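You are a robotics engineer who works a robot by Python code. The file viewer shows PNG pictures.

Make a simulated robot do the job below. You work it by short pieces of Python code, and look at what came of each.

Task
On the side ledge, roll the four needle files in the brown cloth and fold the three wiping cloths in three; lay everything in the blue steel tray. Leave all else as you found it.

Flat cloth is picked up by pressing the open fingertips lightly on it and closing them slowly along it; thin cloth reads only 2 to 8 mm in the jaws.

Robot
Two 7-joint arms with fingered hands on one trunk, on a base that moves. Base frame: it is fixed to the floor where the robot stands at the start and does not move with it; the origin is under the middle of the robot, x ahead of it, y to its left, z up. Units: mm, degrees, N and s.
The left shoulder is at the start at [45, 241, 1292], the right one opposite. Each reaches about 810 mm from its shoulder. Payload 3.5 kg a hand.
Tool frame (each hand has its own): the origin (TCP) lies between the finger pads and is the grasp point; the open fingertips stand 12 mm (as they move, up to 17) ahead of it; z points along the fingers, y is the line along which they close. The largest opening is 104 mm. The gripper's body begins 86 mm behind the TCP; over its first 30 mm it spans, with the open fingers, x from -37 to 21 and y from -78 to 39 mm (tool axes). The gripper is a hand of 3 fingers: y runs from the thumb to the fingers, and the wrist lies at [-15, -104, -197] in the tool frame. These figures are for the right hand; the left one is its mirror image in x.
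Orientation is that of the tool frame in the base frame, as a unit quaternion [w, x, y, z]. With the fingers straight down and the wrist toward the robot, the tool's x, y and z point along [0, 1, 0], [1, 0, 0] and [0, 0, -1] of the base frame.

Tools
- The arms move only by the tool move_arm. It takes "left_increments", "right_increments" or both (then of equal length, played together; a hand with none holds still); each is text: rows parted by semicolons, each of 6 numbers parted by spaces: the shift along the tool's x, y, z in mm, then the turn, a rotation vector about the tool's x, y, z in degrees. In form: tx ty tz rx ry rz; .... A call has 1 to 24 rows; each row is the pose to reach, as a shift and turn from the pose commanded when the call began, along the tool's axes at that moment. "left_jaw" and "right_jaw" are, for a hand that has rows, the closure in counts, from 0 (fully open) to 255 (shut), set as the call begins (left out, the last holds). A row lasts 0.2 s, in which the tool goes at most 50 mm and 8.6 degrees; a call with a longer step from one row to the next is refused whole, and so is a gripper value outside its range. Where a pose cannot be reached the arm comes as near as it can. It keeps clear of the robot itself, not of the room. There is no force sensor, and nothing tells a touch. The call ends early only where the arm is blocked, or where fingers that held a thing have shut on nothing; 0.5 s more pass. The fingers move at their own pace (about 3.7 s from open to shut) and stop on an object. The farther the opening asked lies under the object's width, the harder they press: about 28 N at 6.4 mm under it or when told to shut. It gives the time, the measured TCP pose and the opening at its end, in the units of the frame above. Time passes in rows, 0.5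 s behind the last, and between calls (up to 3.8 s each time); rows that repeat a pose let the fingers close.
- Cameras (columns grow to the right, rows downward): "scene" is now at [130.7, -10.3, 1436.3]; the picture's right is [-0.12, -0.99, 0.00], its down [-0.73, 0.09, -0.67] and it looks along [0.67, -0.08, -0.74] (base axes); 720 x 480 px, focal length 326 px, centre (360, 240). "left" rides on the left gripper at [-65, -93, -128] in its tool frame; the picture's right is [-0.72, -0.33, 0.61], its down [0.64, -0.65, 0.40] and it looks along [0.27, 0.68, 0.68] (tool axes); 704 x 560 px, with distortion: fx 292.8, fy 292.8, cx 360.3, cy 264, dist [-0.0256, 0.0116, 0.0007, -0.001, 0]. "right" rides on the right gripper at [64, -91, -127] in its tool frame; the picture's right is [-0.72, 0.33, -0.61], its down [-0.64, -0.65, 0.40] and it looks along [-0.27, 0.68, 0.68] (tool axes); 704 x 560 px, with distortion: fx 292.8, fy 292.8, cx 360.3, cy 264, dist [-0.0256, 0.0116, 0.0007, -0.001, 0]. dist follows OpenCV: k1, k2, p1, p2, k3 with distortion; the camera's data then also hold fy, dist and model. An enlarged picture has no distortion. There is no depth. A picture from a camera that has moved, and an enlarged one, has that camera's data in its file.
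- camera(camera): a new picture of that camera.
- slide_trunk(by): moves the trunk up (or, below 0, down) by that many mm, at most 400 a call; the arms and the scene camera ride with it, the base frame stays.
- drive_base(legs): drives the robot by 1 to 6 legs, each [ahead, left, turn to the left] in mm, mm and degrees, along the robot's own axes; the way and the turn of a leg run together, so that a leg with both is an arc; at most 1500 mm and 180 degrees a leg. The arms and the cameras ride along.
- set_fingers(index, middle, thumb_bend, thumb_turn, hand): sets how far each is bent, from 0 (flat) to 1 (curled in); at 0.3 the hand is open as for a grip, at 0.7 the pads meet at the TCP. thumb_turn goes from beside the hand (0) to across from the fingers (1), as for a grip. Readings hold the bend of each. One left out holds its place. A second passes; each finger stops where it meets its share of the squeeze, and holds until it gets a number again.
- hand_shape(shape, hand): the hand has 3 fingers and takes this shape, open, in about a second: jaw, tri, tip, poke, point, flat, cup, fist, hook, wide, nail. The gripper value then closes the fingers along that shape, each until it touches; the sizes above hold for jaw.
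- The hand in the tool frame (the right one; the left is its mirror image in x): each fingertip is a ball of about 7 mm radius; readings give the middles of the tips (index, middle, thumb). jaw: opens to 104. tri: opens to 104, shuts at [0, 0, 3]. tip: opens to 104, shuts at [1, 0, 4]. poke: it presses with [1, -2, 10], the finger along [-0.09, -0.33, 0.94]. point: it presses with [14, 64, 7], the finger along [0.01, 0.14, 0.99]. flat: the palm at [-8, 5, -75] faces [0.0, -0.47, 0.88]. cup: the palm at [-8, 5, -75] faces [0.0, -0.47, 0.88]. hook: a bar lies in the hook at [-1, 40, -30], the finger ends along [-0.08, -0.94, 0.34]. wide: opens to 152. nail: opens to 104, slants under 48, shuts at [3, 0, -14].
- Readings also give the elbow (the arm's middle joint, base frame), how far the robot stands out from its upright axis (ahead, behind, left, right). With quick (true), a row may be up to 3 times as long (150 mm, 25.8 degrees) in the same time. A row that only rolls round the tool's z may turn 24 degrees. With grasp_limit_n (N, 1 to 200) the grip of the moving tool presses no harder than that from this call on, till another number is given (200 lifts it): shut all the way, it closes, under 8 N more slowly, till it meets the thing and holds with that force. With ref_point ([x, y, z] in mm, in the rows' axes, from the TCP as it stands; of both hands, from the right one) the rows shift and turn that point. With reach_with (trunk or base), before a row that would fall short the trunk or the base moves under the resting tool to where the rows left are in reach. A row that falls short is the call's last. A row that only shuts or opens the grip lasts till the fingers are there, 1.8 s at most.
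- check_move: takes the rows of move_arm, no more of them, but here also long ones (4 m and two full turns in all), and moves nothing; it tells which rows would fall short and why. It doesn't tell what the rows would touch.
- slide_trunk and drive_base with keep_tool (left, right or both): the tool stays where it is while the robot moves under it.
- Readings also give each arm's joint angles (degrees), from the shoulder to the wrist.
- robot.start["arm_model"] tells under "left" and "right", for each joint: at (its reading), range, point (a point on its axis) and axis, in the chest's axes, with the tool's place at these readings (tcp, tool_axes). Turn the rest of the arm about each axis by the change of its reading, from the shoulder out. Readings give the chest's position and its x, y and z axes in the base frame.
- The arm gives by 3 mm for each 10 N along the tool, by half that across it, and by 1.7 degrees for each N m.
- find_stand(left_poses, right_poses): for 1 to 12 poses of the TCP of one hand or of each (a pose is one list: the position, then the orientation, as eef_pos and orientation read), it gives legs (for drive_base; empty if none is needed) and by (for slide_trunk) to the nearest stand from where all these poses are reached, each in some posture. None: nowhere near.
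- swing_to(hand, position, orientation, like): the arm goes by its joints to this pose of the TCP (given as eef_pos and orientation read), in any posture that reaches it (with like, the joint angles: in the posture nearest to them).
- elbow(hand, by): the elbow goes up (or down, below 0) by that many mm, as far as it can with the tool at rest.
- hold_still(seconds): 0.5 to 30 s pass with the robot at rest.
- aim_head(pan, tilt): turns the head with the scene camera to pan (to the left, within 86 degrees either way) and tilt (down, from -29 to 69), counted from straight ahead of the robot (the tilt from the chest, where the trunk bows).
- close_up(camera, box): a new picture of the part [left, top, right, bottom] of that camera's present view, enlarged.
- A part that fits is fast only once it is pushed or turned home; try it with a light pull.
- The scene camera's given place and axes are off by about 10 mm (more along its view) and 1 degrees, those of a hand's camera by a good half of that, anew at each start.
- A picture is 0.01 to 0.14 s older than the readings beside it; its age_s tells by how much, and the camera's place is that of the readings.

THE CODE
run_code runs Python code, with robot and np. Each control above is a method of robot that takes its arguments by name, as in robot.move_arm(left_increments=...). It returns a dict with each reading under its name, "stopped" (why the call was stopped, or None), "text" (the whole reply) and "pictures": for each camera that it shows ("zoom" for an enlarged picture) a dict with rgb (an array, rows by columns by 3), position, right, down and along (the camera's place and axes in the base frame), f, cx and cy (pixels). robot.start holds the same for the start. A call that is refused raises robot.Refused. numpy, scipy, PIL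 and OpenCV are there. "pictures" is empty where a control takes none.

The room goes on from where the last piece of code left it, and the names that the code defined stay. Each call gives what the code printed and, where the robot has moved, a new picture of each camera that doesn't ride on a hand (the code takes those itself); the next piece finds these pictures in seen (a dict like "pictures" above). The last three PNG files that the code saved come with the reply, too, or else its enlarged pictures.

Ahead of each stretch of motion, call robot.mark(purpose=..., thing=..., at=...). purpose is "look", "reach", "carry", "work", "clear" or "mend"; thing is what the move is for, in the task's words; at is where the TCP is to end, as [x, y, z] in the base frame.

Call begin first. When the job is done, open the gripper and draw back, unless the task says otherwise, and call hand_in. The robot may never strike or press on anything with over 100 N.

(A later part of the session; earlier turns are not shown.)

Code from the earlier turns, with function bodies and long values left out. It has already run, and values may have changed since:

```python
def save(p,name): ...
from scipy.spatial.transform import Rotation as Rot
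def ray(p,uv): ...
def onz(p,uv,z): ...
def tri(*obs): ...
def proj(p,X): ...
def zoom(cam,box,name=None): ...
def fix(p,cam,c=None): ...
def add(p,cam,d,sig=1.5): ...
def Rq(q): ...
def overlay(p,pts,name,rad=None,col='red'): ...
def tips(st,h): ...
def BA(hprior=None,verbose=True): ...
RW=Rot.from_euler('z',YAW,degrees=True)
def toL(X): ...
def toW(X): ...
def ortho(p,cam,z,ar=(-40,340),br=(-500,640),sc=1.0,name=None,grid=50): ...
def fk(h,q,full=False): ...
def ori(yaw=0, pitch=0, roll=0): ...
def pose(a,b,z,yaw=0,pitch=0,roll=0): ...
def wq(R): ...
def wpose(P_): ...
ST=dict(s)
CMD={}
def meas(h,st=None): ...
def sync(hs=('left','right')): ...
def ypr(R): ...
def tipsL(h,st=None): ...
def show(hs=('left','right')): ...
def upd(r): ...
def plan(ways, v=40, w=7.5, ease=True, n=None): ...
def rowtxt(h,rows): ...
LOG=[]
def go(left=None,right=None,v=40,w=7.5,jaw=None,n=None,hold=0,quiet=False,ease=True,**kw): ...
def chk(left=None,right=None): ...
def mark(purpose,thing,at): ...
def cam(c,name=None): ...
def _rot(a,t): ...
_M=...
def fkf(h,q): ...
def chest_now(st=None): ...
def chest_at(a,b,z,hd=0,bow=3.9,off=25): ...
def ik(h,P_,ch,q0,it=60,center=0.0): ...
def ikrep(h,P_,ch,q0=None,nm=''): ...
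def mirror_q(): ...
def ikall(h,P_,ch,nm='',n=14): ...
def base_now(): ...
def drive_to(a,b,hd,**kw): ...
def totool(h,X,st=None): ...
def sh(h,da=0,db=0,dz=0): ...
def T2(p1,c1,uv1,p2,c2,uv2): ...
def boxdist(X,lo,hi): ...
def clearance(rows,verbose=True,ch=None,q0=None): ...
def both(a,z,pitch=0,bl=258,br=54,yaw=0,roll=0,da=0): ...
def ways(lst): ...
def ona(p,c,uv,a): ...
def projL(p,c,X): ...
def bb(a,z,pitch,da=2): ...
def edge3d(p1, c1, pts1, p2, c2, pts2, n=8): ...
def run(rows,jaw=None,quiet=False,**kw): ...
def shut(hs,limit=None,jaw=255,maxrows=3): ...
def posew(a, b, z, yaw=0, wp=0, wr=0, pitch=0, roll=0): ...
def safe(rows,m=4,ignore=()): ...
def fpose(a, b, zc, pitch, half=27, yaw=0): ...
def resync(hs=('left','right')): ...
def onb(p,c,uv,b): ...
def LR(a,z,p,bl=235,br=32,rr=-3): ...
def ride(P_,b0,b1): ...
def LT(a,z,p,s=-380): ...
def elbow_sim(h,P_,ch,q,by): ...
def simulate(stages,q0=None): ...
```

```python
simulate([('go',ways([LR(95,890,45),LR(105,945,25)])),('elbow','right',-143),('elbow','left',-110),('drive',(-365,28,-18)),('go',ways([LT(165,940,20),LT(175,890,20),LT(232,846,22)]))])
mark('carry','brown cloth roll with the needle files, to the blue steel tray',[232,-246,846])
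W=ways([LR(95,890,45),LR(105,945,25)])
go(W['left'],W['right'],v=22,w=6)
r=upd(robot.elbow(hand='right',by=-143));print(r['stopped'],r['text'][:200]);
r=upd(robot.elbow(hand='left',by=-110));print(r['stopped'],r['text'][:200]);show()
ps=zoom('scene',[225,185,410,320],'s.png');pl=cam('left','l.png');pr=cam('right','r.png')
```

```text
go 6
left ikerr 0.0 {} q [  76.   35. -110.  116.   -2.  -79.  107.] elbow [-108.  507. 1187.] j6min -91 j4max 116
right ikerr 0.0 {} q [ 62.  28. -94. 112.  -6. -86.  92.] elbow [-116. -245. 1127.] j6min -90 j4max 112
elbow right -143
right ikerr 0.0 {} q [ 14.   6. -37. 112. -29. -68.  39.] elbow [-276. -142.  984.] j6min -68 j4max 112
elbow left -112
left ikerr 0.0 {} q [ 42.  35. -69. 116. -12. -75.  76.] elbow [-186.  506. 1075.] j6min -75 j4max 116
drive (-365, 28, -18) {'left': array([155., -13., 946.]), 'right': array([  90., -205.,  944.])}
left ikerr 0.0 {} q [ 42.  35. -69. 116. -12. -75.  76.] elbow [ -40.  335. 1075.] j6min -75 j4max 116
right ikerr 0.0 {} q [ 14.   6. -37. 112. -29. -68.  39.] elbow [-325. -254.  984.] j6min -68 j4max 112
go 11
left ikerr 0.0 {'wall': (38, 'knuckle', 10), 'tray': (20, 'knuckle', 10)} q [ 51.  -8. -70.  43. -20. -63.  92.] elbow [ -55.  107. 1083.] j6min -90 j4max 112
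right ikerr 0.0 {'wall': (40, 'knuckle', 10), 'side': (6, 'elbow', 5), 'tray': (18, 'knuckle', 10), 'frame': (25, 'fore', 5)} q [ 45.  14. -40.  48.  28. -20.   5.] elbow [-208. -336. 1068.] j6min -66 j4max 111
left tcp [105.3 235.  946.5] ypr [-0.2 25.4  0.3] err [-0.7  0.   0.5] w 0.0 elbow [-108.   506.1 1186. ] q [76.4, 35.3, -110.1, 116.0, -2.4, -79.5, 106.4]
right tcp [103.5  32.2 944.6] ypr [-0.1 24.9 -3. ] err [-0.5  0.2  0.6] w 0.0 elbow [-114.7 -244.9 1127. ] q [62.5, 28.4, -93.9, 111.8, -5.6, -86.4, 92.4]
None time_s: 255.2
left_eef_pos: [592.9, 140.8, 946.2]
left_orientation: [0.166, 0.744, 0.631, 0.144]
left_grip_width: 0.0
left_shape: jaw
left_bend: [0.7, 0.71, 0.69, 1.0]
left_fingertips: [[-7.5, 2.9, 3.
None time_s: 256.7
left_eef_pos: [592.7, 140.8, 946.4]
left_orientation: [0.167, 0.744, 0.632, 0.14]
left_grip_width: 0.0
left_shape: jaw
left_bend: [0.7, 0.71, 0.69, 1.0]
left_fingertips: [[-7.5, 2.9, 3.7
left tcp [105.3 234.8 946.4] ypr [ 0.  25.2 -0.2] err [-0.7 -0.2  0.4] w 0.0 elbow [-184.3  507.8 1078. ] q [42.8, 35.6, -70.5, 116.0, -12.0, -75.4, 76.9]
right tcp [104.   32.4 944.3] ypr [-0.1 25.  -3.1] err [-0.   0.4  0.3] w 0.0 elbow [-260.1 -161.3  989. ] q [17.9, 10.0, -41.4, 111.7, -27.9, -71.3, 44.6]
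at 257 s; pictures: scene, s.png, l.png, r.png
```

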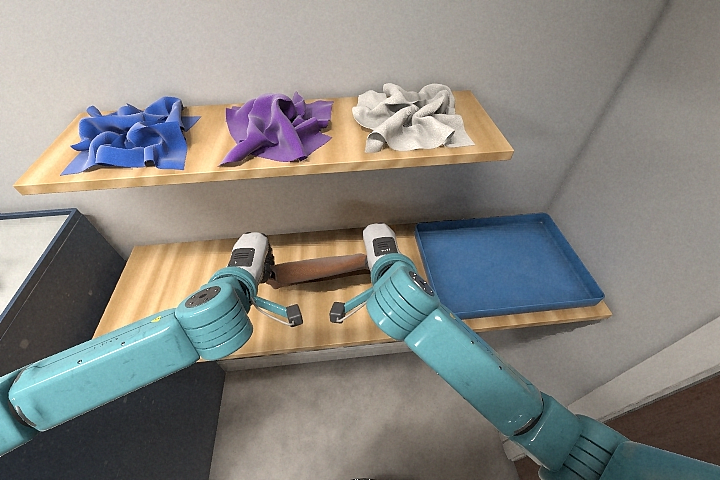

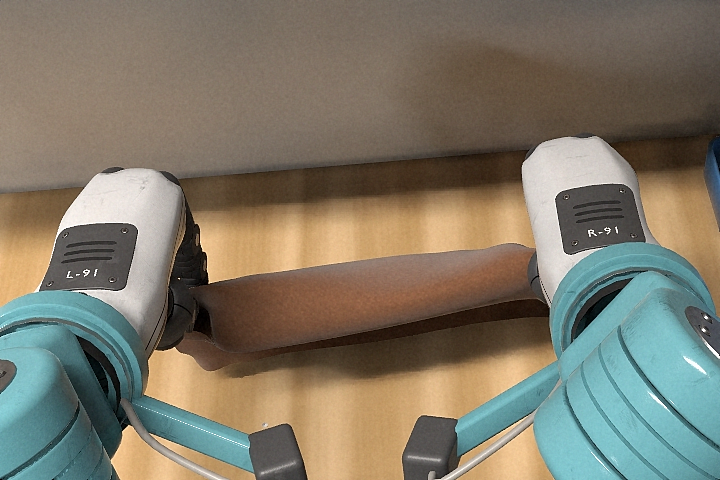

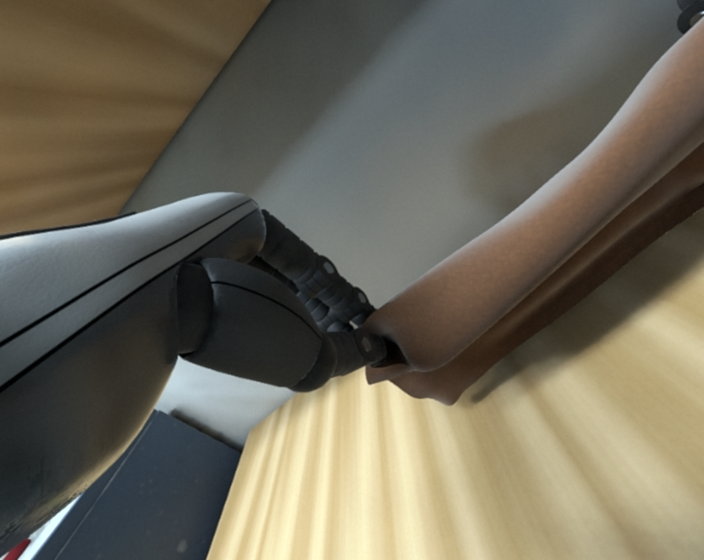

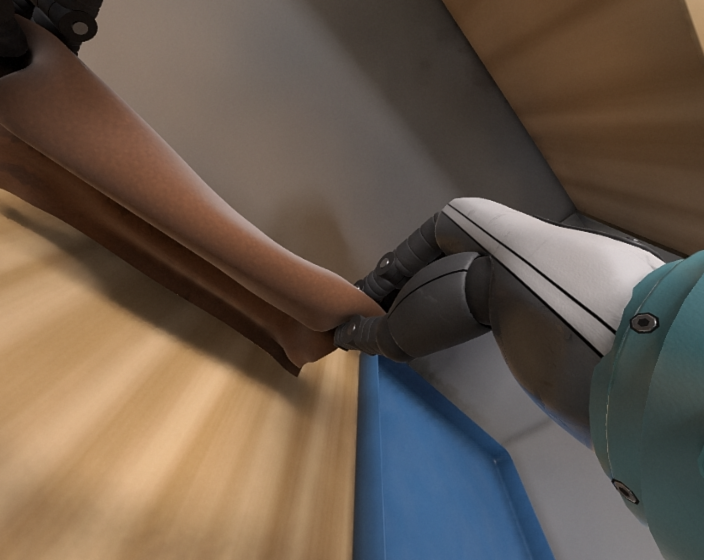

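```python
print(edge3d(pl,'left',[(451,404),(500,358),(560,303),(620,255),(690,196)],pr,'right',[(0,185),(60,222),(140,272),(230,325),(298,376)]))
print(T2(pr,'right',(298,376),ps,'scene',(545,316)))
for stand in [(-365,28,-18),(-365,45,-20),(-380,35,-20),(-360,60,-22),(-385,20,-18)]:
    print('=====')
    simulate([('drive',stand),('go',ways([LT(175,940,20,-372),LT(180,890,20,-372),LT(232,846,22,-372)]))])
```

```text
[[ 146.7  251.6  819.     3.3]
 [ 143.7  196.6  830.5    0. ]
 [ 211.6  127.9  770.5    0.1]
 [ 198.1   68.7  791.5    0.1]
 [ 390.2 -134.3  607.2    3.3]]
(array([ 87.9,  41.7, 904.3]), np.float64(6.727045495824591))
=====
drive (-365, 28, -18) {'left': array([155., -13., 946.]), 'right': array([  90., -205.,  944.])}
left ikerr 0.0 {} q [ 43.  36. -70. 116. -12. -76.  77.] elbow [ -37.  335. 1078.] j6min -76 j4max 116
right ikerr 0.0 {} q [ 18.  10. -41. 112. -28. -71.  45.] elbow [-316. -278.  989.] j6min -71 j4max 112
go 11
left ikerr 0.0 {'wall': (38, 'knuckle', 10), 'tray': (20, 'knuckle', 10)} q [ 51.  -6. -71.  47. -19. -65.  92.] elbow [ -51.  119. 1079.] j6min -89 j4max 112
right ikerr 0.0 {'wall': (40, 'knuckle', 10), 'side': (-1, 'elbow', 5), 'tray': (18, 'knuckle', 10), 'frame': (17, 'elbow', 5)} q [ 46.  15. -44.  50.  24. -20.  13.] elbow [-208. -339. 1069.] j6min -68 j4max 110
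=====
drive (-365, 45, -20) {'left': array([153., -14., 946.]), 'right': array([  82., -204.,  944.])}
left ikerr 0.0 {} q [ 43.  36. -70. 116. -12. -76.  77.] elbow [ -26.  340. 1078.] j6min -76 j4max 116
right ikerr 0.0 {} q [ 18.  10. -41. 112. -28. -71.  45.] elbow [-326. -262.  989.] j6min -71 j4max 112
go 11
left ikerr 0.0 {'wall': (38, 'knuckle', 10), 'tray': (20, 'knuckle', 10)} q [ 52.  -7. -71.  44. -19. -65.  93.] elbow [ -48.  118. 1083.] j6min -89 j4max 112
right ikerr 0.0 {'wall': (40, 'knuckle', 10), 'side': (14, 'elbow', 5), 'tray': (18, 'knuckle', 10), 'frame': (29, 'elbow', 5)} q [ 51.  14. -49.  42.  35. -16.   5.] elbow [-202. -323. 1083.] j6min -68 j4max 110
=====
drive (-380, 35, -20) {'left': array([138., -24., 946.]), 'right': array([  67., -214.,  944.])}
left ikerr 0.0 {} q [ 43.  36. -70. 116. -12. -76.  77.] elbow [ -41.  330. 1078.] j6min -76 j4max 116
right ikerr 0.0 {} q [ 18.  10. -41. 112. -28. -71.  45.] elbow [-341. -272.  989.] j6min -71 j4max 112
go 11
left ikerr 0.0 {'wall': (38, 'knuckle', 10), 'tray': (20, 'knuckle', 10)} q [ 53.  -6. -70.  43. -18. -63.  93.] elbow [ -58.  113. 1085.] j6min -88 j4max 112
right ikerr 0.0 {'wall': (40, 'knuckle', 10), 'side': (14, 'elbow', 5), 'tray': (18, 'knuckle', 10), 'frame': (30, 'elbow', 6)} q [ 54.  10. -52.  34.  41. -13.   2.] elbow [-197. -317. 1096.] j6min -68 j4max 109
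=====
drive (-360, 60, -22) {'left': array([155., -17., 946.]), 'right': array([  78., -204.,  944.])}
left ikerr 0.0 {} q [ 43.  36. -70. 116. -12. -76.  77.] elbow [ -11.  343. 1078.] j6min -76 j4max 116
right ikerr 0.0 {} q [ 18.  10. -41. 112. -28. -71.  45.] elbow [-332. -249.  989.] j6min -71 j4max 112
go 11
left ikerr 0.0 {'wall': (38, 'knuckle', 10), 'tray': (20, 'knuckle', 10)} q [ 52.  -7. -70.  44. -19. -66.  94.] elbow [ -41.  121. 1083.] j6min -91 j4max 112
right ikerr 0.0 {'wall': (40, 'knuckle', 10), 'side': (26, 'elbow', 5), 'tray': (18, 'knuckle', 10), 'frame': (38, 'elbow', 6)} q [ 54.  12. -55.  36.  49. -12.  -5.] elbow [-196. -309. 1096.] j6min -68 j4max 109
=====
drive (-385, 20, -18) {'left': array([135., -21., 946.]), 'right': array([  70., -213.,  944.])}
left ikerr 0.0 {} q [ 43.  36. -70. 116. -12. -76.  77.] elbow [ -57.  327. 1078.] j6min -76 j4max 116
right ikerr 0.0 {} q [ 18.  10. -41. 112. -28. -71.  45.] elbow [-336. -286.  989.] j6min -71 j4max 112
go 11
left ikerr 0.0 {'wall': (38, 'knuckle', 10), 'tray': (20, 'knuckle', 10)} q [ 53.  -6. -71.  43. -18. -61.  92.] elbow [ -65.  108. 1086.] j6min -86 j4max 112
right ikerr 0.0 {'wall': (40, 'knuckle', 10), 'side': (3, 'elbow', 5), 'tray': (18, 'knuckle', 10), 'frame': (21, 'elbow', 5)} q [ 51.  11. -47.  39.  28. -16.  10.] elbow [-203. -331. 1084.] j6min -68 j4max 109
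at 257 s; pictures: none, as the robot has not moved
```

```python
drive_to(-352,63,-22)
print(chest_now()[0])
simulate([('go',ways([LT(175,940,20,-375),LT(180,890,20,-375),LT(232,846,22,-375)]))])
p=cam('scene');ortho(p,'scene',854,(-20,310),(-470,60),1.6,'o.png',20)
```

```text
base [-349.8   60.1  -21.5]
left tcp [163.5 -14.2 946. ] ypr [-21.8  25.1  -0.1] err [0. 0. 0.] w 0.0 elbow [  -3.9  346.8 1078. ] q [42.9, 35.6, -70.6, 116.0, -12.1, -75.6, 77.0]
right tcp [  87.  -201.3  943.9] ypr [-21.9  24.9  -2.9] err [0. 0. 0.] w 0.0 elbow [-323.5 -244.7  989. ] q [17.9, 10.0, -41.3, 111.7, -27.8, -71.3, 44.6]
[-324.8   49.8 1277.7]
go 11
left ikerr 0.0 {'wall': (38, 'knuckle', 10), 'tray': (20, 'knuckle', 10)} q [ 51.  -8. -71.  44. -19. -68.  94.] elbow [ -36.  121. 1082.] j6min -92 j4max 112
right ikerr 0.0 {'wall': (40, 'knuckle', 10), 'side': (23, 'elbow', 5), 'tray': (18, 'knuckle', 10), 'frame': (36, 'elbow', 6)} q [ 52.  15. -53.  41.  44. -14.  -2.] elbow [-200. -316. 1088.] j6min -68 j4max 110
at 258 s; pictures: scene, o.png
```

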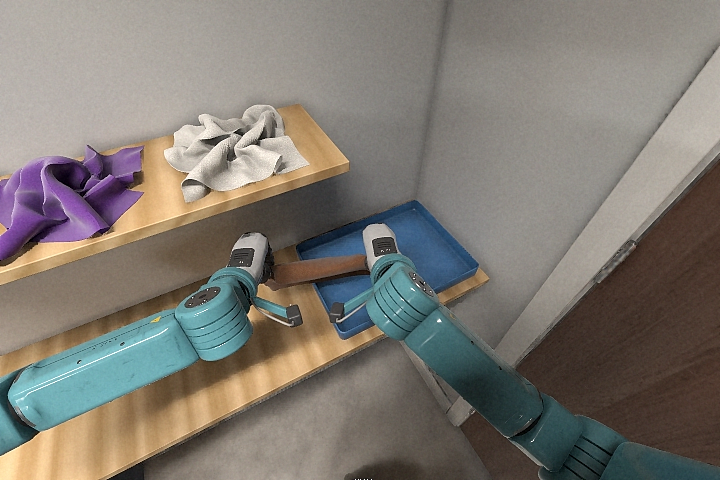

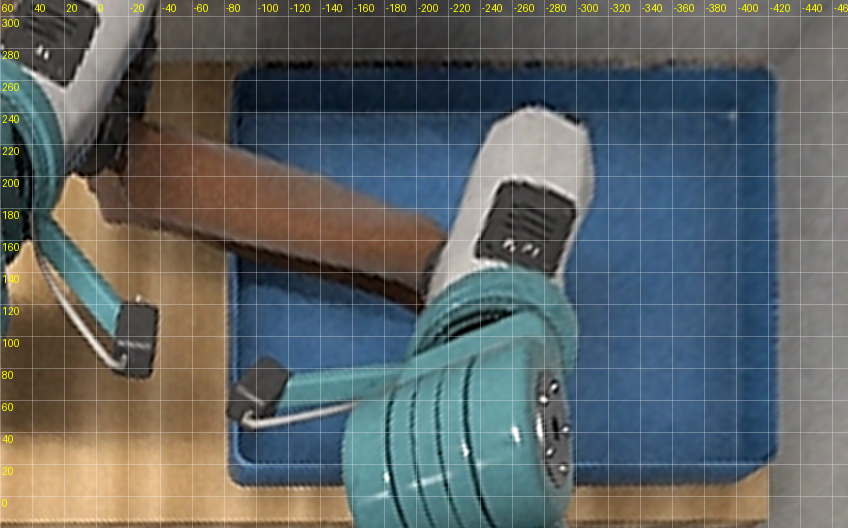

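```python
W=ways([LT(170,940,20,-372),LT(172,900,20,-372)])
rows=safe(plan(W,v=28,w=5),m=10)
run(rows)
pl=cam('left','l.png');pr=cam('right','r.png');ps=zoom('scene',[290,170,480,300],'s.png')
```

```text
left ikerr 0.0 {} q [ 48.  -1. -70.  72. -17. -87.  87.] elbow [ -30.  155. 1065.] j6min -93 j4max 113
right ikerr 0.0 {'side': (20, 'elbow', 6), 'frame': (37, 'elbow', 6)} q [ 40.  27. -41.  78.  28. -36.  13.] elbow [-274. -359. 1062.] j6min -68 j4max 110
left tcp [ 172.8 -135.6  901.1] ypr [-0.2 20.2  0.3] err [-0.2  1.4  0.1] w 0.0 elbow [ -32.4  155.7 1064. ] q [47.6, -1.6, -69.0, 72.3, -17.8, -87.3, 85.8]
right tcp [ 170.8 -339.5  899.6] ypr [-0.1 20.  -3.1] err [-0.2  0.5  0.6] w 0.0 elbow [-274.3 -359.2 1064. ] q [40.1, 27.4, -42.0, 77.6, 27.1, -35.5, 14.3]
at 262 s; pictures: scene, l.png, r.png, s.png
```

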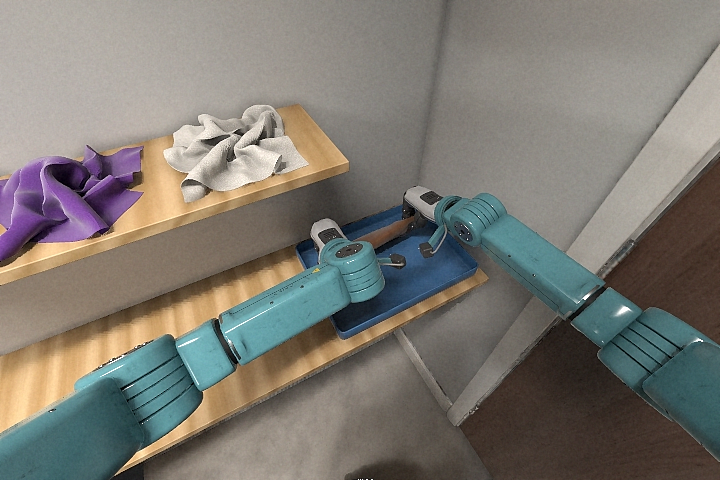

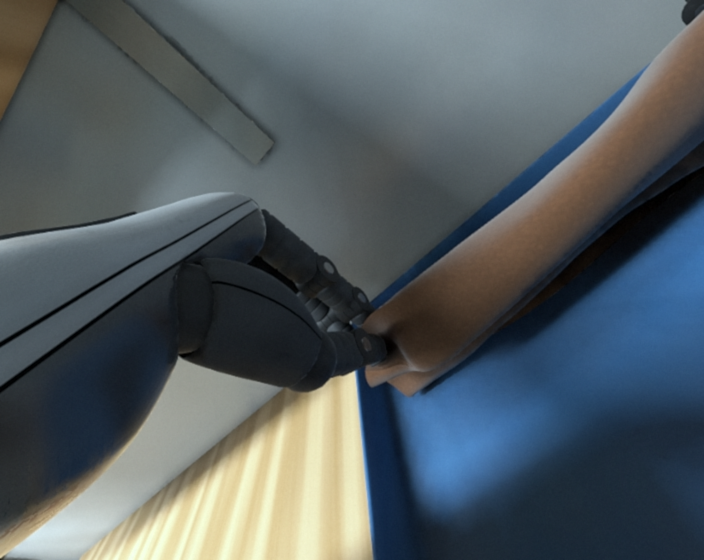

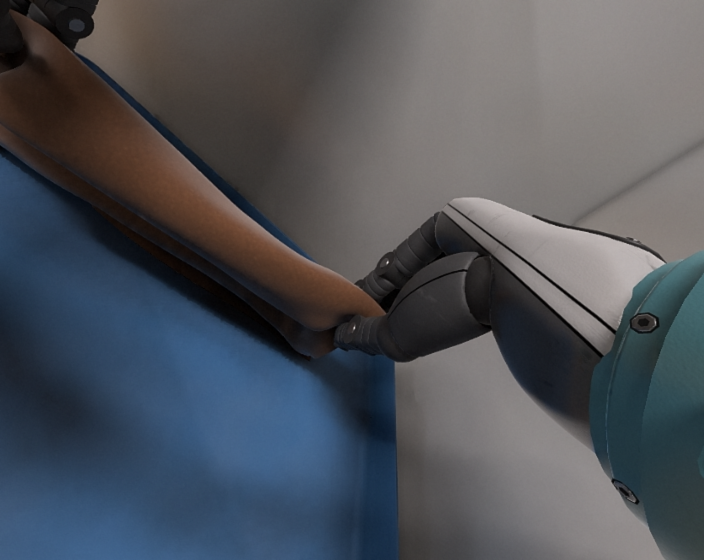

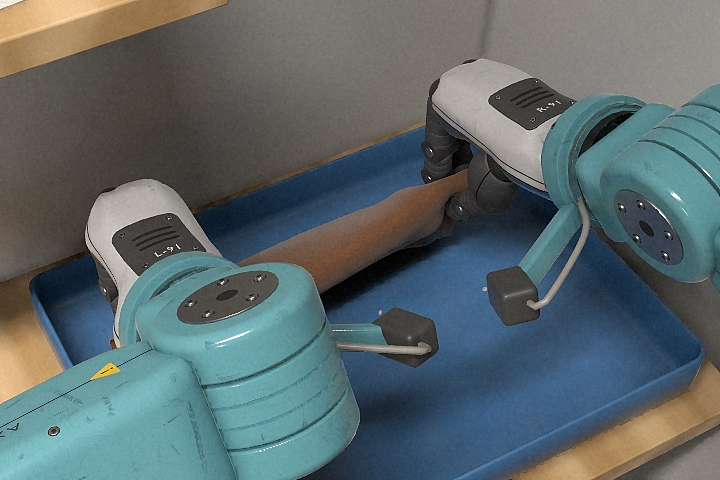

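```python
zl=zoom('left',[340,200,640,440],'l.png');zr=zoom('right',[90,170,390,410],'r.png');zs=zoom('scene',[360,200,440,260],'s.png')
for uv in [(411,396),(372,387)]: print('L',[toL(onz(fix(pl,'left'),uv,z)).round(0) for z in (822,840,860,880)])
for uv in [(311,358),(230,305),(120,222),(0,145)]: print('R',[toL(onz(fix(pr,'right'),uv,z)).round(0) for z in (822,840,860,880)])
```

```text
L [array([ 185., -111.,  822.]), array([ 170., -121.,  840.]), array([ 154., -132.,  860.]), array([ 137., -144.,  880.])]
L [array([214., -78., 822.]), array([196., -91., 840.]), array([ 176., -107.,  860.]), array([ 156., -122.,  880.])]
R [array([ 200., -360.,  822.]), array([ 182., -349.,  840.]), array([ 162., -338.,  860.]), array([ 142., -326.,  880.])]
R [array([ 194., -282.,  822.]), array([ 176., -280.,  840.]), array([ 157., -277.,  860.]), array([ 138., -275.,  880.])]
R [array([ 194., -195.,  822.]), array([ 177., -202.,  840.]), array([ 157., -210.,  860.]), array([ 138., -218.,  880.])]
R [array([ 187., -131.,  822.]), array([ 170., -145.,  840.]), array([ 152., -160.,  860.]), array([ 134., -176.,  880.])]
at 262 s; pictures: l.png, r.png, s.png
```

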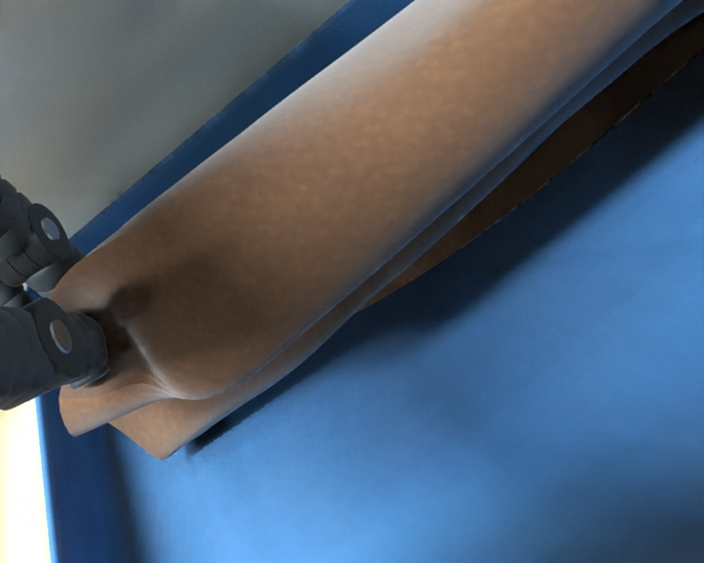

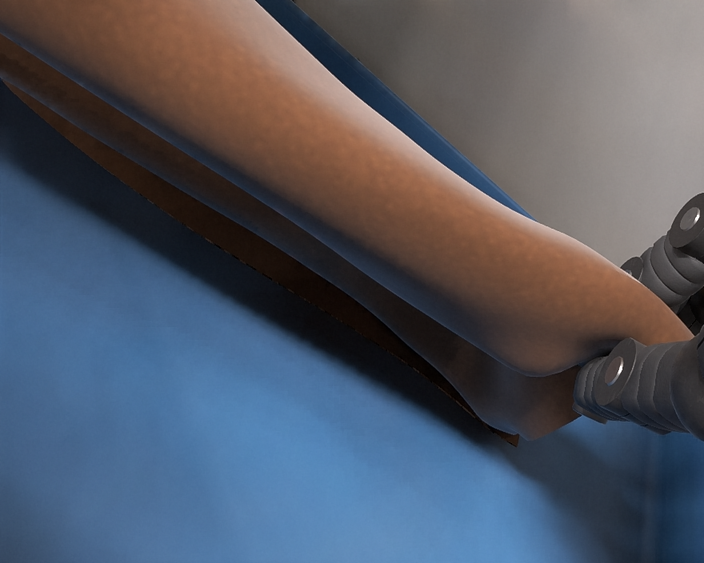

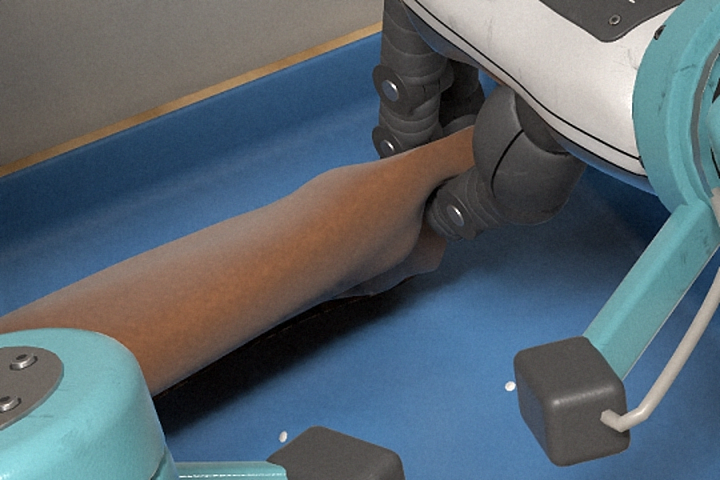

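```python
S=-368
simulate([('go',ways([LT(150,922,20,S),LT(122,922,20,S),LT(124,908,20,S),LT(152,901,20,S),LT(185,884,20,S),LT(215,862,22,S),LT(234,846,24,S)]),20)])
simulate([('go',ways([LT(150,922,20,-360),LT(128,920,20,-355),LT(130,908,20,-355),LT(155,901,20,-358),LT(185,884,20,-362),LT(215,862,22,-368),LT(234,846,24,-372)]),20)])
```

```text
go 12
left ikerr 0.0 {'wall': (38, 'knuckle', 11), 'tray': (20, 'knuckle', 11)} q [ 50.  -7. -71.  46. -22. -68.  95.] elbow [ -37.  128. 1077.] j6min -97 j4max 83
right ikerr 0.0 {'wall': (40, 'knuckle', 11), 'side': (12, 'elbow', 3), 'tray': (18, 'knuckle', 11), 'frame': (38, 'fore', 3)} q [ 51.  14. -53.  41.  41. -12.   2.] elbow [-202. -313. 1085.] j6min -41 j4max 93
go 11
left ikerr 0.0 {'wall': (38, 'knuckle', 10), 'tray': (20, 'knuckle', 10)} q [ 51.  -8. -71.  44. -22. -67.  96.] elbow [ -39.  122. 1080.] j6min -97 j4max 86
right ikerr 0.0 {'wall': (40, 'knuckle', 10), 'side': (19, 'elbow', 2), 'tray': (18, 'knuckle', 10), 'frame': (43, 'fore', 1)} q [ 52.  15. -55.  40.  44. -11.   1.] elbow [-200. -315. 1088.] j6min -43 j4max 93
at 262 s; pictures: none, as the robot has not moved
```

```python
W=ways([LT(150,922,20,-364),LT(126,921,20,-360),LT(128,908,20,-360),LT(155,900,20,-362),LT(183,885,20,-365)])
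rows=safe(plan(W,v=16,w=5),m=10)
run(rows)
pl=cam('left','l.png');pr=cam('right','r.png');ps=zoom('scene',[330,185,450,275],'s.png')
```

```text
left ikerr 0.0 {} q [ 47.  -1. -69.  69. -18. -84.  87.] elbow [ -32.  159. 1063.] j6min -97 j4max 85
right ikerr 0.0 {'side': (16, 'elbow', 3), 'frame': (41, 'fore', 1)} q [ 41.  25. -43.  72.  27. -33.  13.] elbow [-262. -348. 1063.] j6min -42 j4max 93
left tcp [ 183.6 -129.3  886.6] ypr [-0.2 20.1  0.2] err [-0.4  0.7  0.6] w 0.0 elbow [ -32.   159.8 1061.9] q [47.3, -0.9, -69.0, 69.7, -17.9, -84.0, 86.9]
right tcp [ 181.7 -332.1  884.8] ypr [-0.2 20.1 -3.1] err [-0.3  0.9  0.8] w 0.0 elbow [-263.1 -347.2 1061. ] q [40.9, 24.4, -42.7, 72.5, 26.1, -33.0, 13.6]
at 265 s; pictures: scene, l.png, r.png, s.png
```

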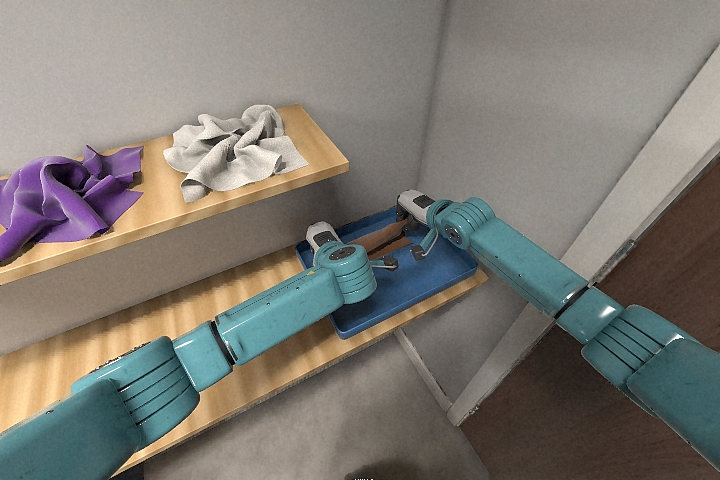

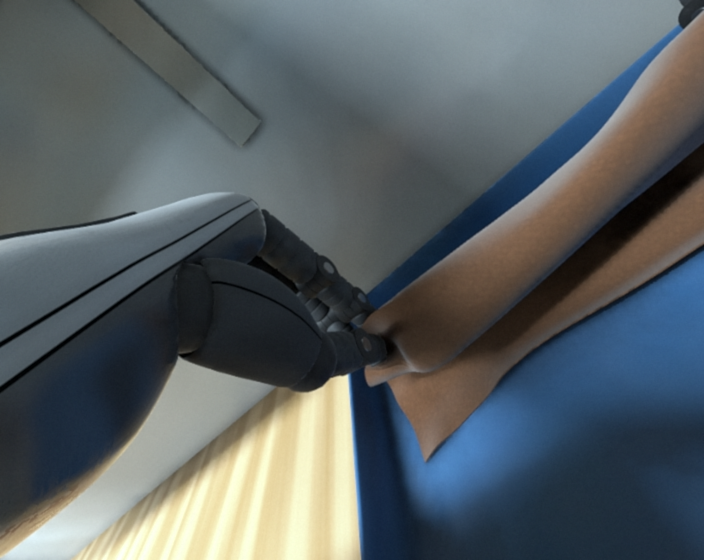

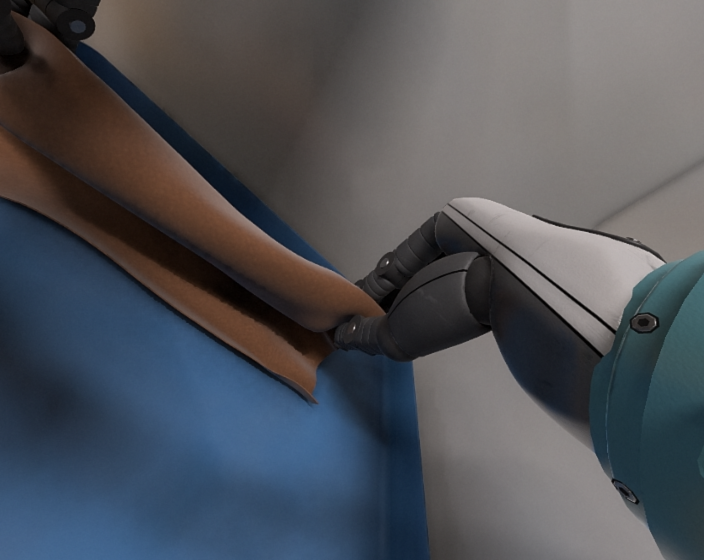

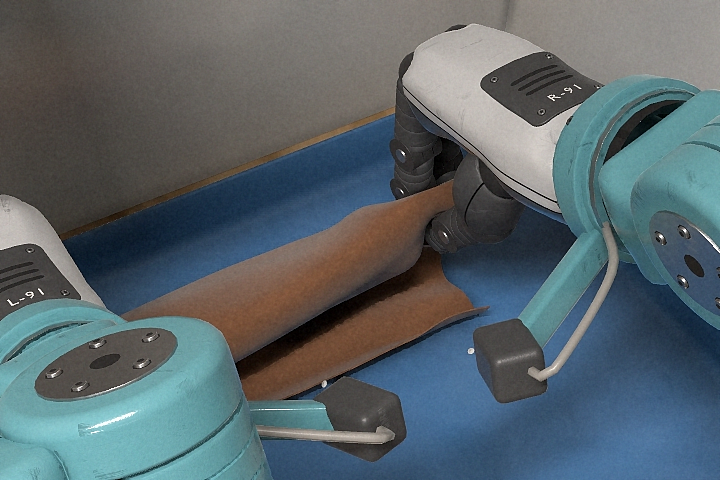

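```python
for uv in [(427,462),(500,376),(600,310),(700,247)]: print('L',toL(onz(fix(pl,'left'),uv,823)).round(0))
for uv in [(316,404),(250,359),(130,275),(0,198)]: print('R',toL(onz(fix(pr,'right'),uv,823)).round(0))
print(T2(pr,'right',(316,404),ps,'scene',(489,309)))
print(edge3d(pl,'left',[(500,376),(550,340),(600,310),(700,247)],pr,'right',[(0,198),(40,212),(80,240),(130,275),(250,359),(316,404)]))
# roll silhouette lines
def sil(p,c,uv):
    o,d=ray(fix(p,c),uv);o=toL(o);d=RW.inv().apply(d);return o,d
for nm,p_,c,uv in [('Rtop',pr,'right',(180,160)),('Rbot',pr,'right',(130,212)),('Stop',ps,'scene',(260,252)),('Sbot',ps,'scene',(300,327))]:
    o,d=sil(p_,c,uv);print(nm,[(o+d*(z-o[2])/d[2]).round(0) for z in (860,880,900)])
```

```text
L [ 143. -112.  823.]
L [ 161. -169.  823.]
L [ 162. -227.  823.]
L [ 161. -273.  823.]
R [ 165. -357.  823.]
R [ 164. -302.  823.]
R [ 164. -221.  823.]
R [ 159. -162.  823.]
(array([ 144.7, -340.3,  848.2]), np.float64(0.008330550349390672))
[[ 159.8 -169.6  825.5    0. ]
 [ 153.8 -200.1  836.3    0. ]
 [ 146.3 -222.2  845.7    0. ]
 [ 143.  -259.3  850.     0. ]]
Rtop [array([ 224., -190.,  860.]), array([ 193., -201.,  880.]), array([ 162., -212.,  900.])]
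Rbot [array([ 163., -207.,  860.]), array([ 142., -215.,  880.]), array([ 121., -223.,  900.])]
Stop [array([ 213., -263.,  860.]), array([ 197., -254.,  880.]), array([ 181., -244.,  900.])]
Sbot [array([ 167., -257.,  860.]), array([ 152., -248.,  880.]), array([ 138., -239.,  900.])]
at 265 s; pictures: none, as the robot has not moved
```

```python
W=ways([LT(215,864,21,-368),LT(238,849,23,-372),LT(236,845,28,-372),LT(229,844,36,-372)])
rows=safe(plan(W,v=14,w=3.5),m=5)
run(rows)
pl=cam('left','l.png');pr=cam('right','r.png');ps=zoom('scene',[300,175,450,275],'s.png');print(tipsL('left'),tipsL('right'))
```

```text
left ikerr 0.0 {'wall': (35, 'knuckle', 5), 'tray': (19, 'cam', 9)} q [ 49. -11. -78.  36. -35. -69. 109.] elbow [ -58.  111. 1072.] j6min -82 j4max 67
right ikerr 0.1 {'wall': (37, 'knuckle', 5), 'tray': (14, 'cam', 9)} q [ 47.  16. -54.  41.  45.   6.  -2.] elbow [-220. -313. 1068.] j6min -31 j4max 69
left tcp [ 229.4 -136.2  846.1] ypr [-0.  36.1 -0.1] err [-0.6  0.8  1.1] w 0.0 elbow [ -47.3  110.7 1081. ] q [52.4, -10.4, -89.0, 37.5, -24.3, -71.6, 112.7]
right tcp [ 227.8 -338.8  844.3] ypr [ 0.1 36.  -3.3] err [-0.2  1.2  1.3] w 0.0 elbow [-222.4 -311.2 1065. ] q [45.6, 15.4, -50.9, 41.8, 41.7, 4.6, -1.3]
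[[ 233.9 -143.7  844.8]
 [ 233.2 -124.4  844.1]
 [ 223.3 -137.3  836.1]] [[ 233.6 -332.3  842.3]
 [ 232.4 -350.2  842.1]
 [ 220.6 -339.4  833.9]]
at 267 s; pictures: scene, l.png, r.png, s.png
```

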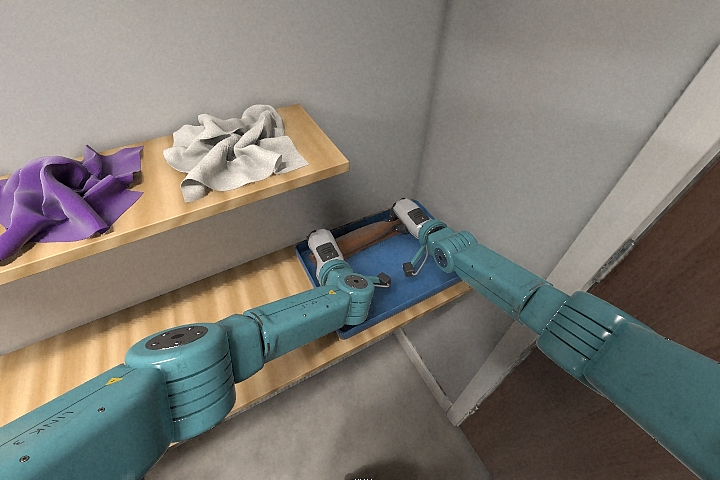

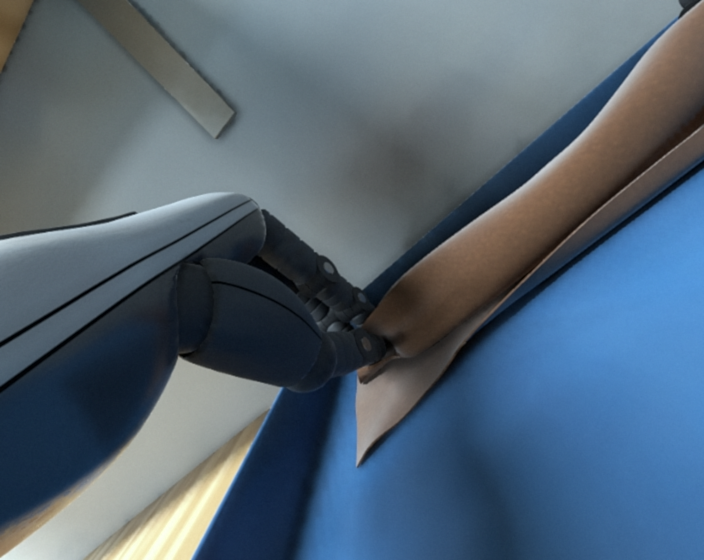

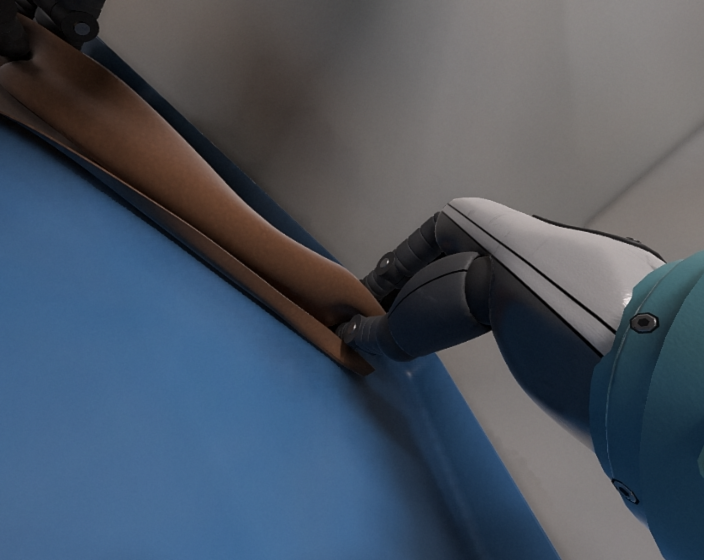

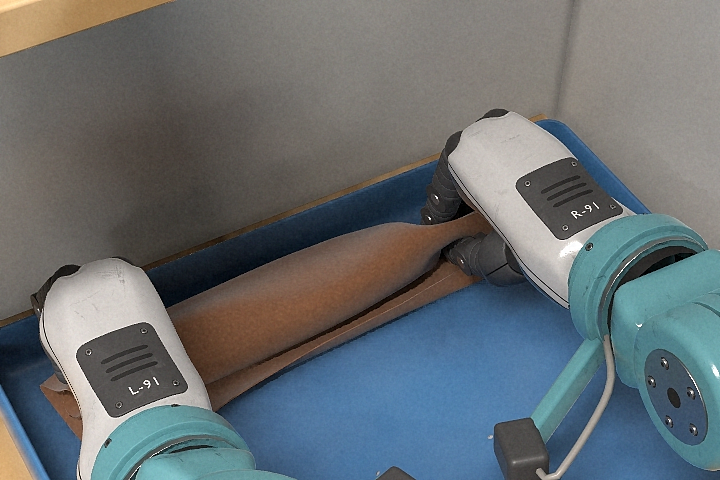

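```python
mark('clear','brown cloth roll in the blue steel tray',[190,-240,915])
def LW(a,z,p,o,s=-372): return LR(a,z,p,235+s+o,32+s-o)
W=ways([LW(229,847,35,0),LW(229,850,33,2),LW(227,855,31,9),LW(216,876,28,14),LW(190,915,22,8)])
rows=safe(plan(W,v=[1.3,1.6,5,13,25],w=3,ease=False),m=5)
run(rows,jaw={'left':178,'right':178})
pl=cam('left','l.png');pr=cam('right','r.png');ps=zoom('scene',[290,175,450,282],'s.png')
```

```text
left ikerr 0.0 {'tray': (21, 'knuckle', 0)} q [ 56.   2. -79.  74.  -8. -89.  93.] elbow [   0.  163. 1094.] j6min -89 j4max 74
right ikerr 0.0 {'side': (43, 'elbow', 10), 'tray': (17, 'cam', 0)} q [ 41.  24. -36.  74.  30. -35.   6.] elbow [-262. -347. 1062.] j6min -35 j4max 74
left tcp [ 190.7 -128.   916.6] ypr [-0.1 22.3 -0.1] err [-0.3  1.   0.6] w 32.8 elbow [   0.5  165.1 1094. ] q [56.3, 2.6, -79.7, 74.2, -8.0, -88.8, 93.4]
right tcp [ 188.2 -347.   914.6] ypr [-0.1 22.1 -3. ] err [-0.8  1.   0.6] w 30.8 elbow [-263.4 -345.3 1061. ] q [40.2, 23.6, -35.6, 74.3, 29.5, -35.4, 5.8]
at 270 s; pictures: scene, l.png, r.png, s.png
```

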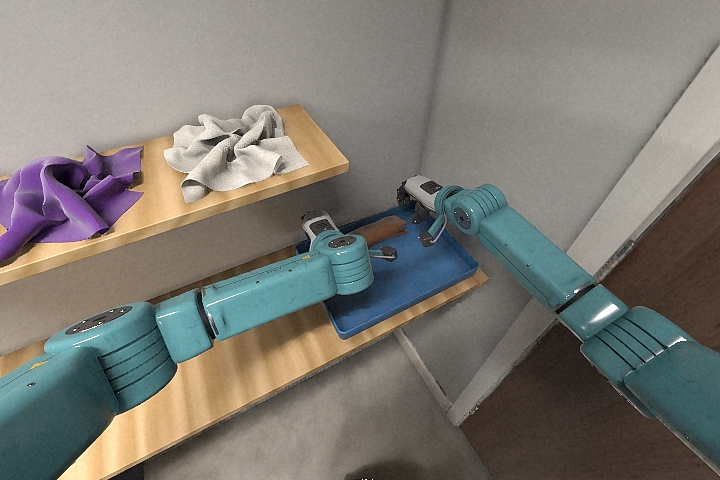

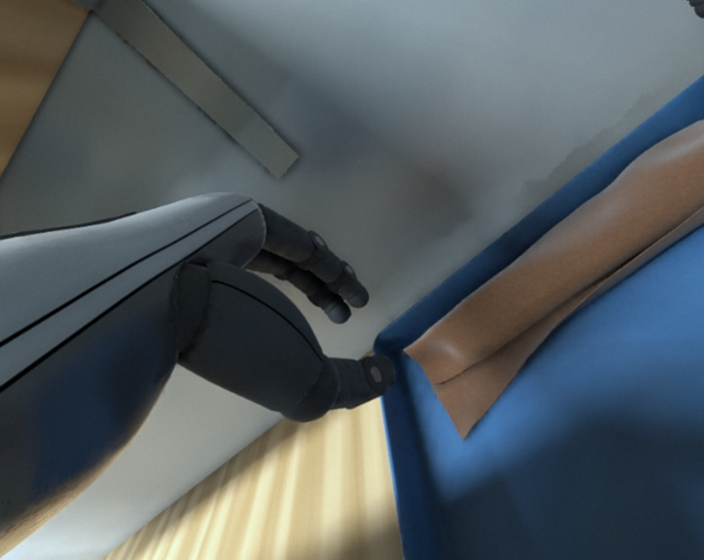

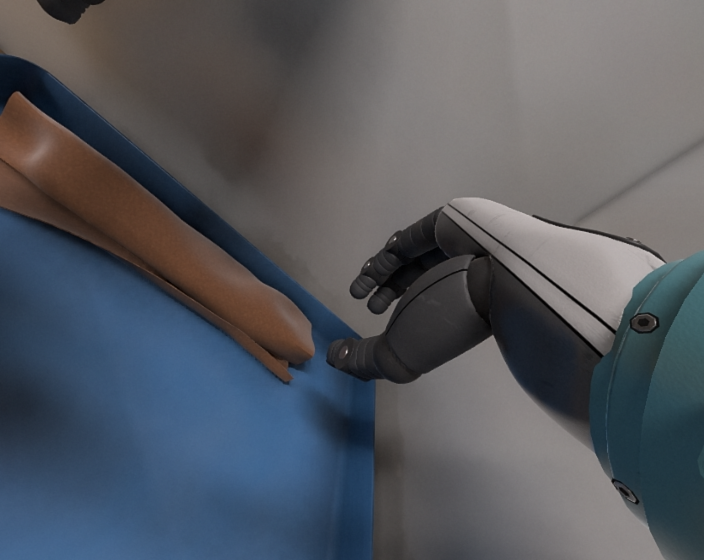

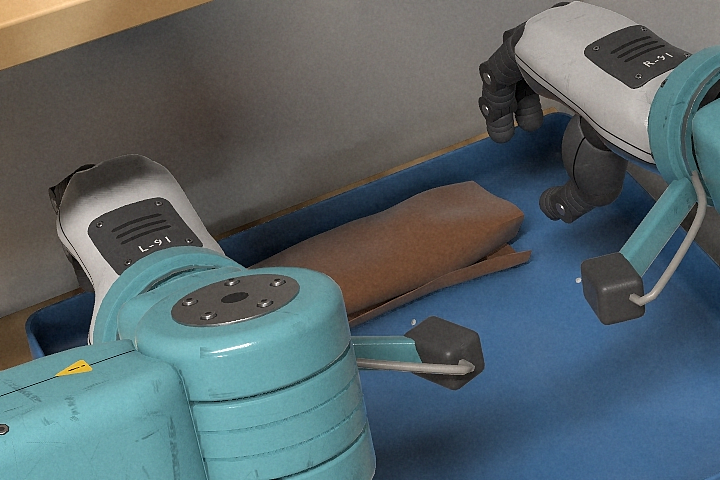

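```python
ortho(pr,'right',826,(100,300),(-440,-80),2.2,'o.png',20)
wA=zoom('scene',[155,95,320,205],'wA.png');pA=zoom('scene',[0,135,165,280],'pA.png')
```

```text
at 270 s; pictures: o.png, wA.png, pA.png
```

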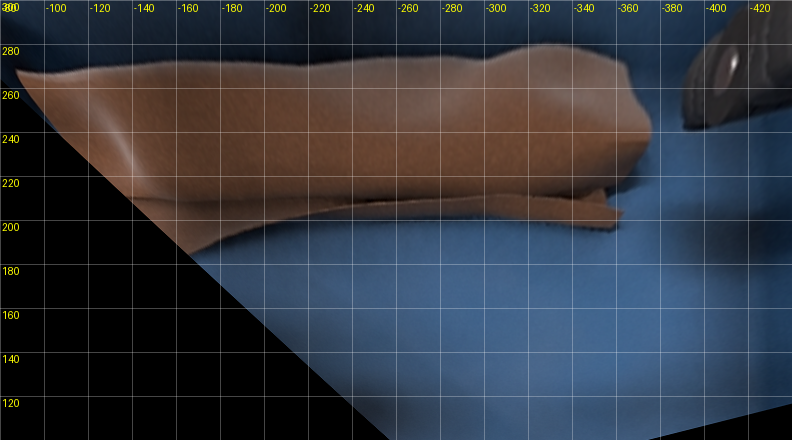

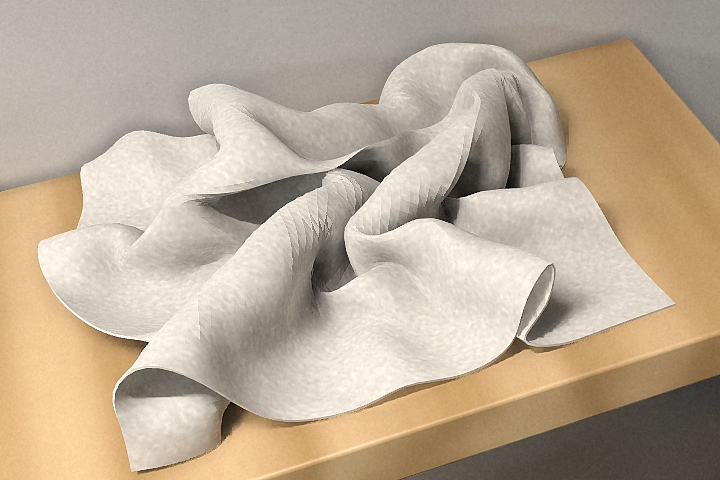

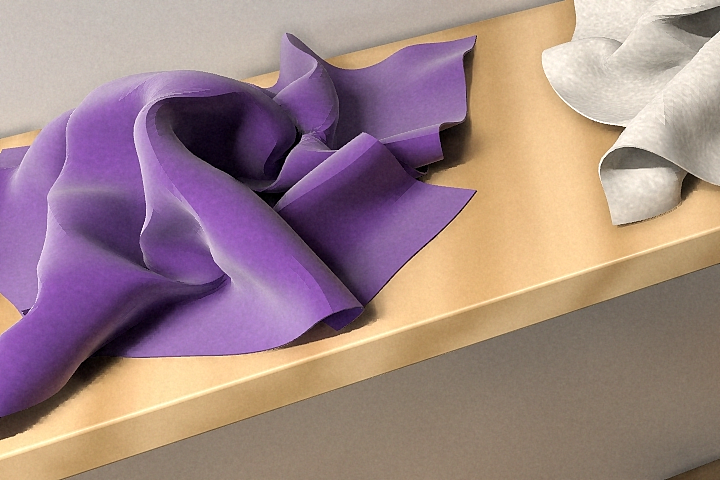

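```python
simulate([('drive',(-425,30,0)),('go',{'left':[pose(70,75,960,0,35),pose(30,85,1100,0,50),pose(50,85,1215,0,55)],'right':[pose(90,-140,960,0,35),pose(30,-130,1100,0,50),pose(50,-125,1215,0,55)]},45)])
fw=fix(wA,'scene')
for n,uv in dict(R=(675,305),L=(132,471),Lunder=(220,447),mid=(300,421),s1=(527,345),left1=(140,341),left2=(78,228),r2=(580,180)).items(): print(n,toL(onz(fw,uv,1158)).round(1))
```

```text
drive (-425, 30, 0) {'left': array([148.,  52., 916.]), 'right': array([ 226., -153.,  914.])}
left ikerr 0.0 {} q [ 56.   2. -80.  74.  -8. -89.  93.] elbow [-137.  254. 1094.] j6min -89 j4max 74
right ikerr 0.0 {} q [ 41.  24. -36.  74.  30. -35.   5.] elbow [-194. -316. 1062.] j6min -35 j4max 74
go 11
left ikerr 0.0 {} q [  72.   23.  -79.  136.  -20. -108.   73.] elbow [-109.  364. 1174.] j6min -108 j4max 137
right ikerr 28.1 {} q [ 21.   6. -23. 144. -21. -73.  18.] elbow [-268. -231.  996.] j6min -73 j4max 144
R [ 128.  -111.5 1158. ]
L [ 128.8   53.  1158. ]
Lunder [ 127.4   29.1 1158. ]
mid [ 128.     6.3 1158. ]
s1 [ 130.8  -63.6 1158. ]
left1 [ 190.1   41.5 1158. ]
left2 [ 265.3   50.2 1158. ]
r2 [ 212.  -109.8 1158. ]
at 270 s; pictures: none, as the robot has not moved
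```

```python
def B2(a,z,p,bl=170,br=-40): return pose(a,bl,z,0,p),pose(a,br,z,0,p)
for stand in [(-455,30,0),(-475,30,0)]:
    print('=====')
    simulate([('drive',stand),('go',{'left':[pose(70,75,960,0,35),pose(45,85,1100,0,45),pose(55,85,1215,0,50)],'right':[pose(90,-140,960,0,35),pose(45,-130,1100,0,45),pose(55,-125,1215,0,50)]},45),
      ('go',{'left':[pose(135,60,1175,0,45)],'right':[pose(140,-95,1170,0,30)]},45),
      ('go',ways([B2(40,1200,30,110,-100),B2(-20,1080,20),B2(-20,950,20),B2(60,900,20),B2(190,870,20)]),45),
      ('go',ways([B2(140,910,30),B2(60,845,50),B2(-15,827,50)]),45),
      ('go',ways([B2(-20,900,20),B2(60,850,-20)]),45)])
```

```text
=====
drive (-455, 30, 0) {'left': array([118.,  52., 916.]), 'right': array([ 196., -153.,  914.])}
left ikerr 0.0 {} q [ 56.   2. -80.  74.  -8. -89.  93.] elbow [-167.  254. 1094.] j6min -89 j4max 74
right ikerr 0.0 {} q [ 41.  24. -36.  74.  30. -35.   5.] elbow [-224. -316. 1062.] j6min -35 j4max 74
go 11
left ikerr 0.0 {} q [  75.   24.  -75.  130.  -10. -102.   74.] elbow [-135.  369. 1189.] j6min -102 j4max 130
right ikerr 0.0 {} q [ 29.   6. -21. 139. -16. -79.  19.] elbow [-258. -233. 1015.] j6min -79 j4max 140
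go 4
left ikerr 0.0 {} q [ 75.  19. -75. 109.  -7. -87.  76.] elbow [-129.  344. 1184.] j6min -99 j4max 126
right ikerr 0.0 {'shelf': (41, 'knuckle', 3)} q [ 45.  -1. -19. 112.  -9. -87.  17.] elbow [-193. -197. 1065.] j6min -87 j4max 135
go 17
left ikerr 0.0 {} q [ 57.  23. -78.  69.   0. -46.  78.] elbow [-175.  362. 1106.] j6min -110 j4max 143
right ikerr 0.0 {} q [ 39.  -1. -35.  62. -19. -45.  46.] elbow [-220. -189. 1041.] j6min -111 j4max 138
go 7
left ikerr 0.0 {'ledge': (39, 'knuckle', 5)} q [ 24.  32. -85.  91. -69. -74. 117.] elbow [-313.  408. 1023.] j6min -74 j4max 94
right ikerr 0.0 {'ledge': (39, 'knuckle', 5), 'tray': (39, 'knuckle', 5)} q [  -3.    8.  -43.   85. -101.  -44.  109.] elbow [-425. -232.  975.] j6min -49 j4max 88
go 11
left ikerr 0.0 {'ledge': (37, 'knuckle', 10)} q [ 55.  24. -66.  77.  42. -75.  48.] elbow [-180.  369. 1103.] j6min -79 j4max 123
right ikerr 0.0 {'ledge': (37, 'knuckle', 10), 'tray': (33, 'knuckle', 10)} q [ 36. -11. -16.  70.  -6. -86.  19.] elbow [-233. -147. 1039.] j6min -88 j4max 117
=====
drive (-475, 30, 0) {'left': array([ 98.,  52., 916.]), 'right': array([ 176., -153.,  914.])}
left ikerr 0.0 {} q [ 56.   2. -80.  74.  -8. -89.  93.] elbow [-187.  254. 1094.] j6min -89 j4max 74
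right ikerr 0.0 {} q [ 41.  24. -36.  74.  30. -35.   5.] elbow [-244. -316. 1062.] j6min -35 j4max 74
go 11
left ikerr 0.0 {} q [ 76.  25. -75. 126.  -9. -98.  75.] elbow [-155.  371. 1192.] j6min -98 j4max 126
right ikerr 0.0 {} q [ 31.   7. -20. 135. -15. -76.  19.] elbow [-269. -235. 1021.] j6min -76 j4max 136
go 4
left ikerr 0.0 {} q [ 76.  19. -75. 104.  -6. -83.  76.] elbow [-147.  341. 1188.] j6min -96 j4max 122
right ikerr 0.0 {'shelf': (41, 'knuckle', 3)} q [ 47.  -0. -19. 107.  -8. -84.  18.] elbow [-205. -199. 1074.] j6min -84 j4max 131
go 17
left ikerr 0.0 {} q [ 59.  20. -78.  62.   2. -42.  77.] elbow [-186.  346. 1111.] j6min -105 j4max 139
right ikerr 0.0 {} q [ 43.  -3. -33.  53. -19. -41.  46.] elbow [-224. -178. 1056.] j6min -108 j4max 134
go 7
left ikerr 0.0 {'ledge': (39, 'knuckle', 5)} q [ 26.  31. -84.  89. -68. -71. 118.] elbow [-325.  403. 1024.] j6min -71 j4max 90
right ikerr 0.0 {'ledge': (39, 'knuckle', 5), 'tray': (39, 'knuckle', 5)} q [  -0.    6.  -41.   83. -101.  -42.  109.] elbow [-432. -224.  974.] j6min -46 j4max 83
go 11
left ikerr 0.0 {'ledge': (37, 'knuckle', 10)} q [ 57.  21. -66.  70.  43. -73.  45.] elbow [-189.  356. 1110.] j6min -77 j4max 119
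right ikerr 0.0 {'ledge': (37, 'knuckle', 10), 'tray': (33, 'knuckle', 10)} q [ 40. -11. -15.  62.  -5. -83.  19.] elbow [-235. -145. 1053.] j6min -86 j4max 113
at 270 s; pictures: none, as the robot has not moved
```

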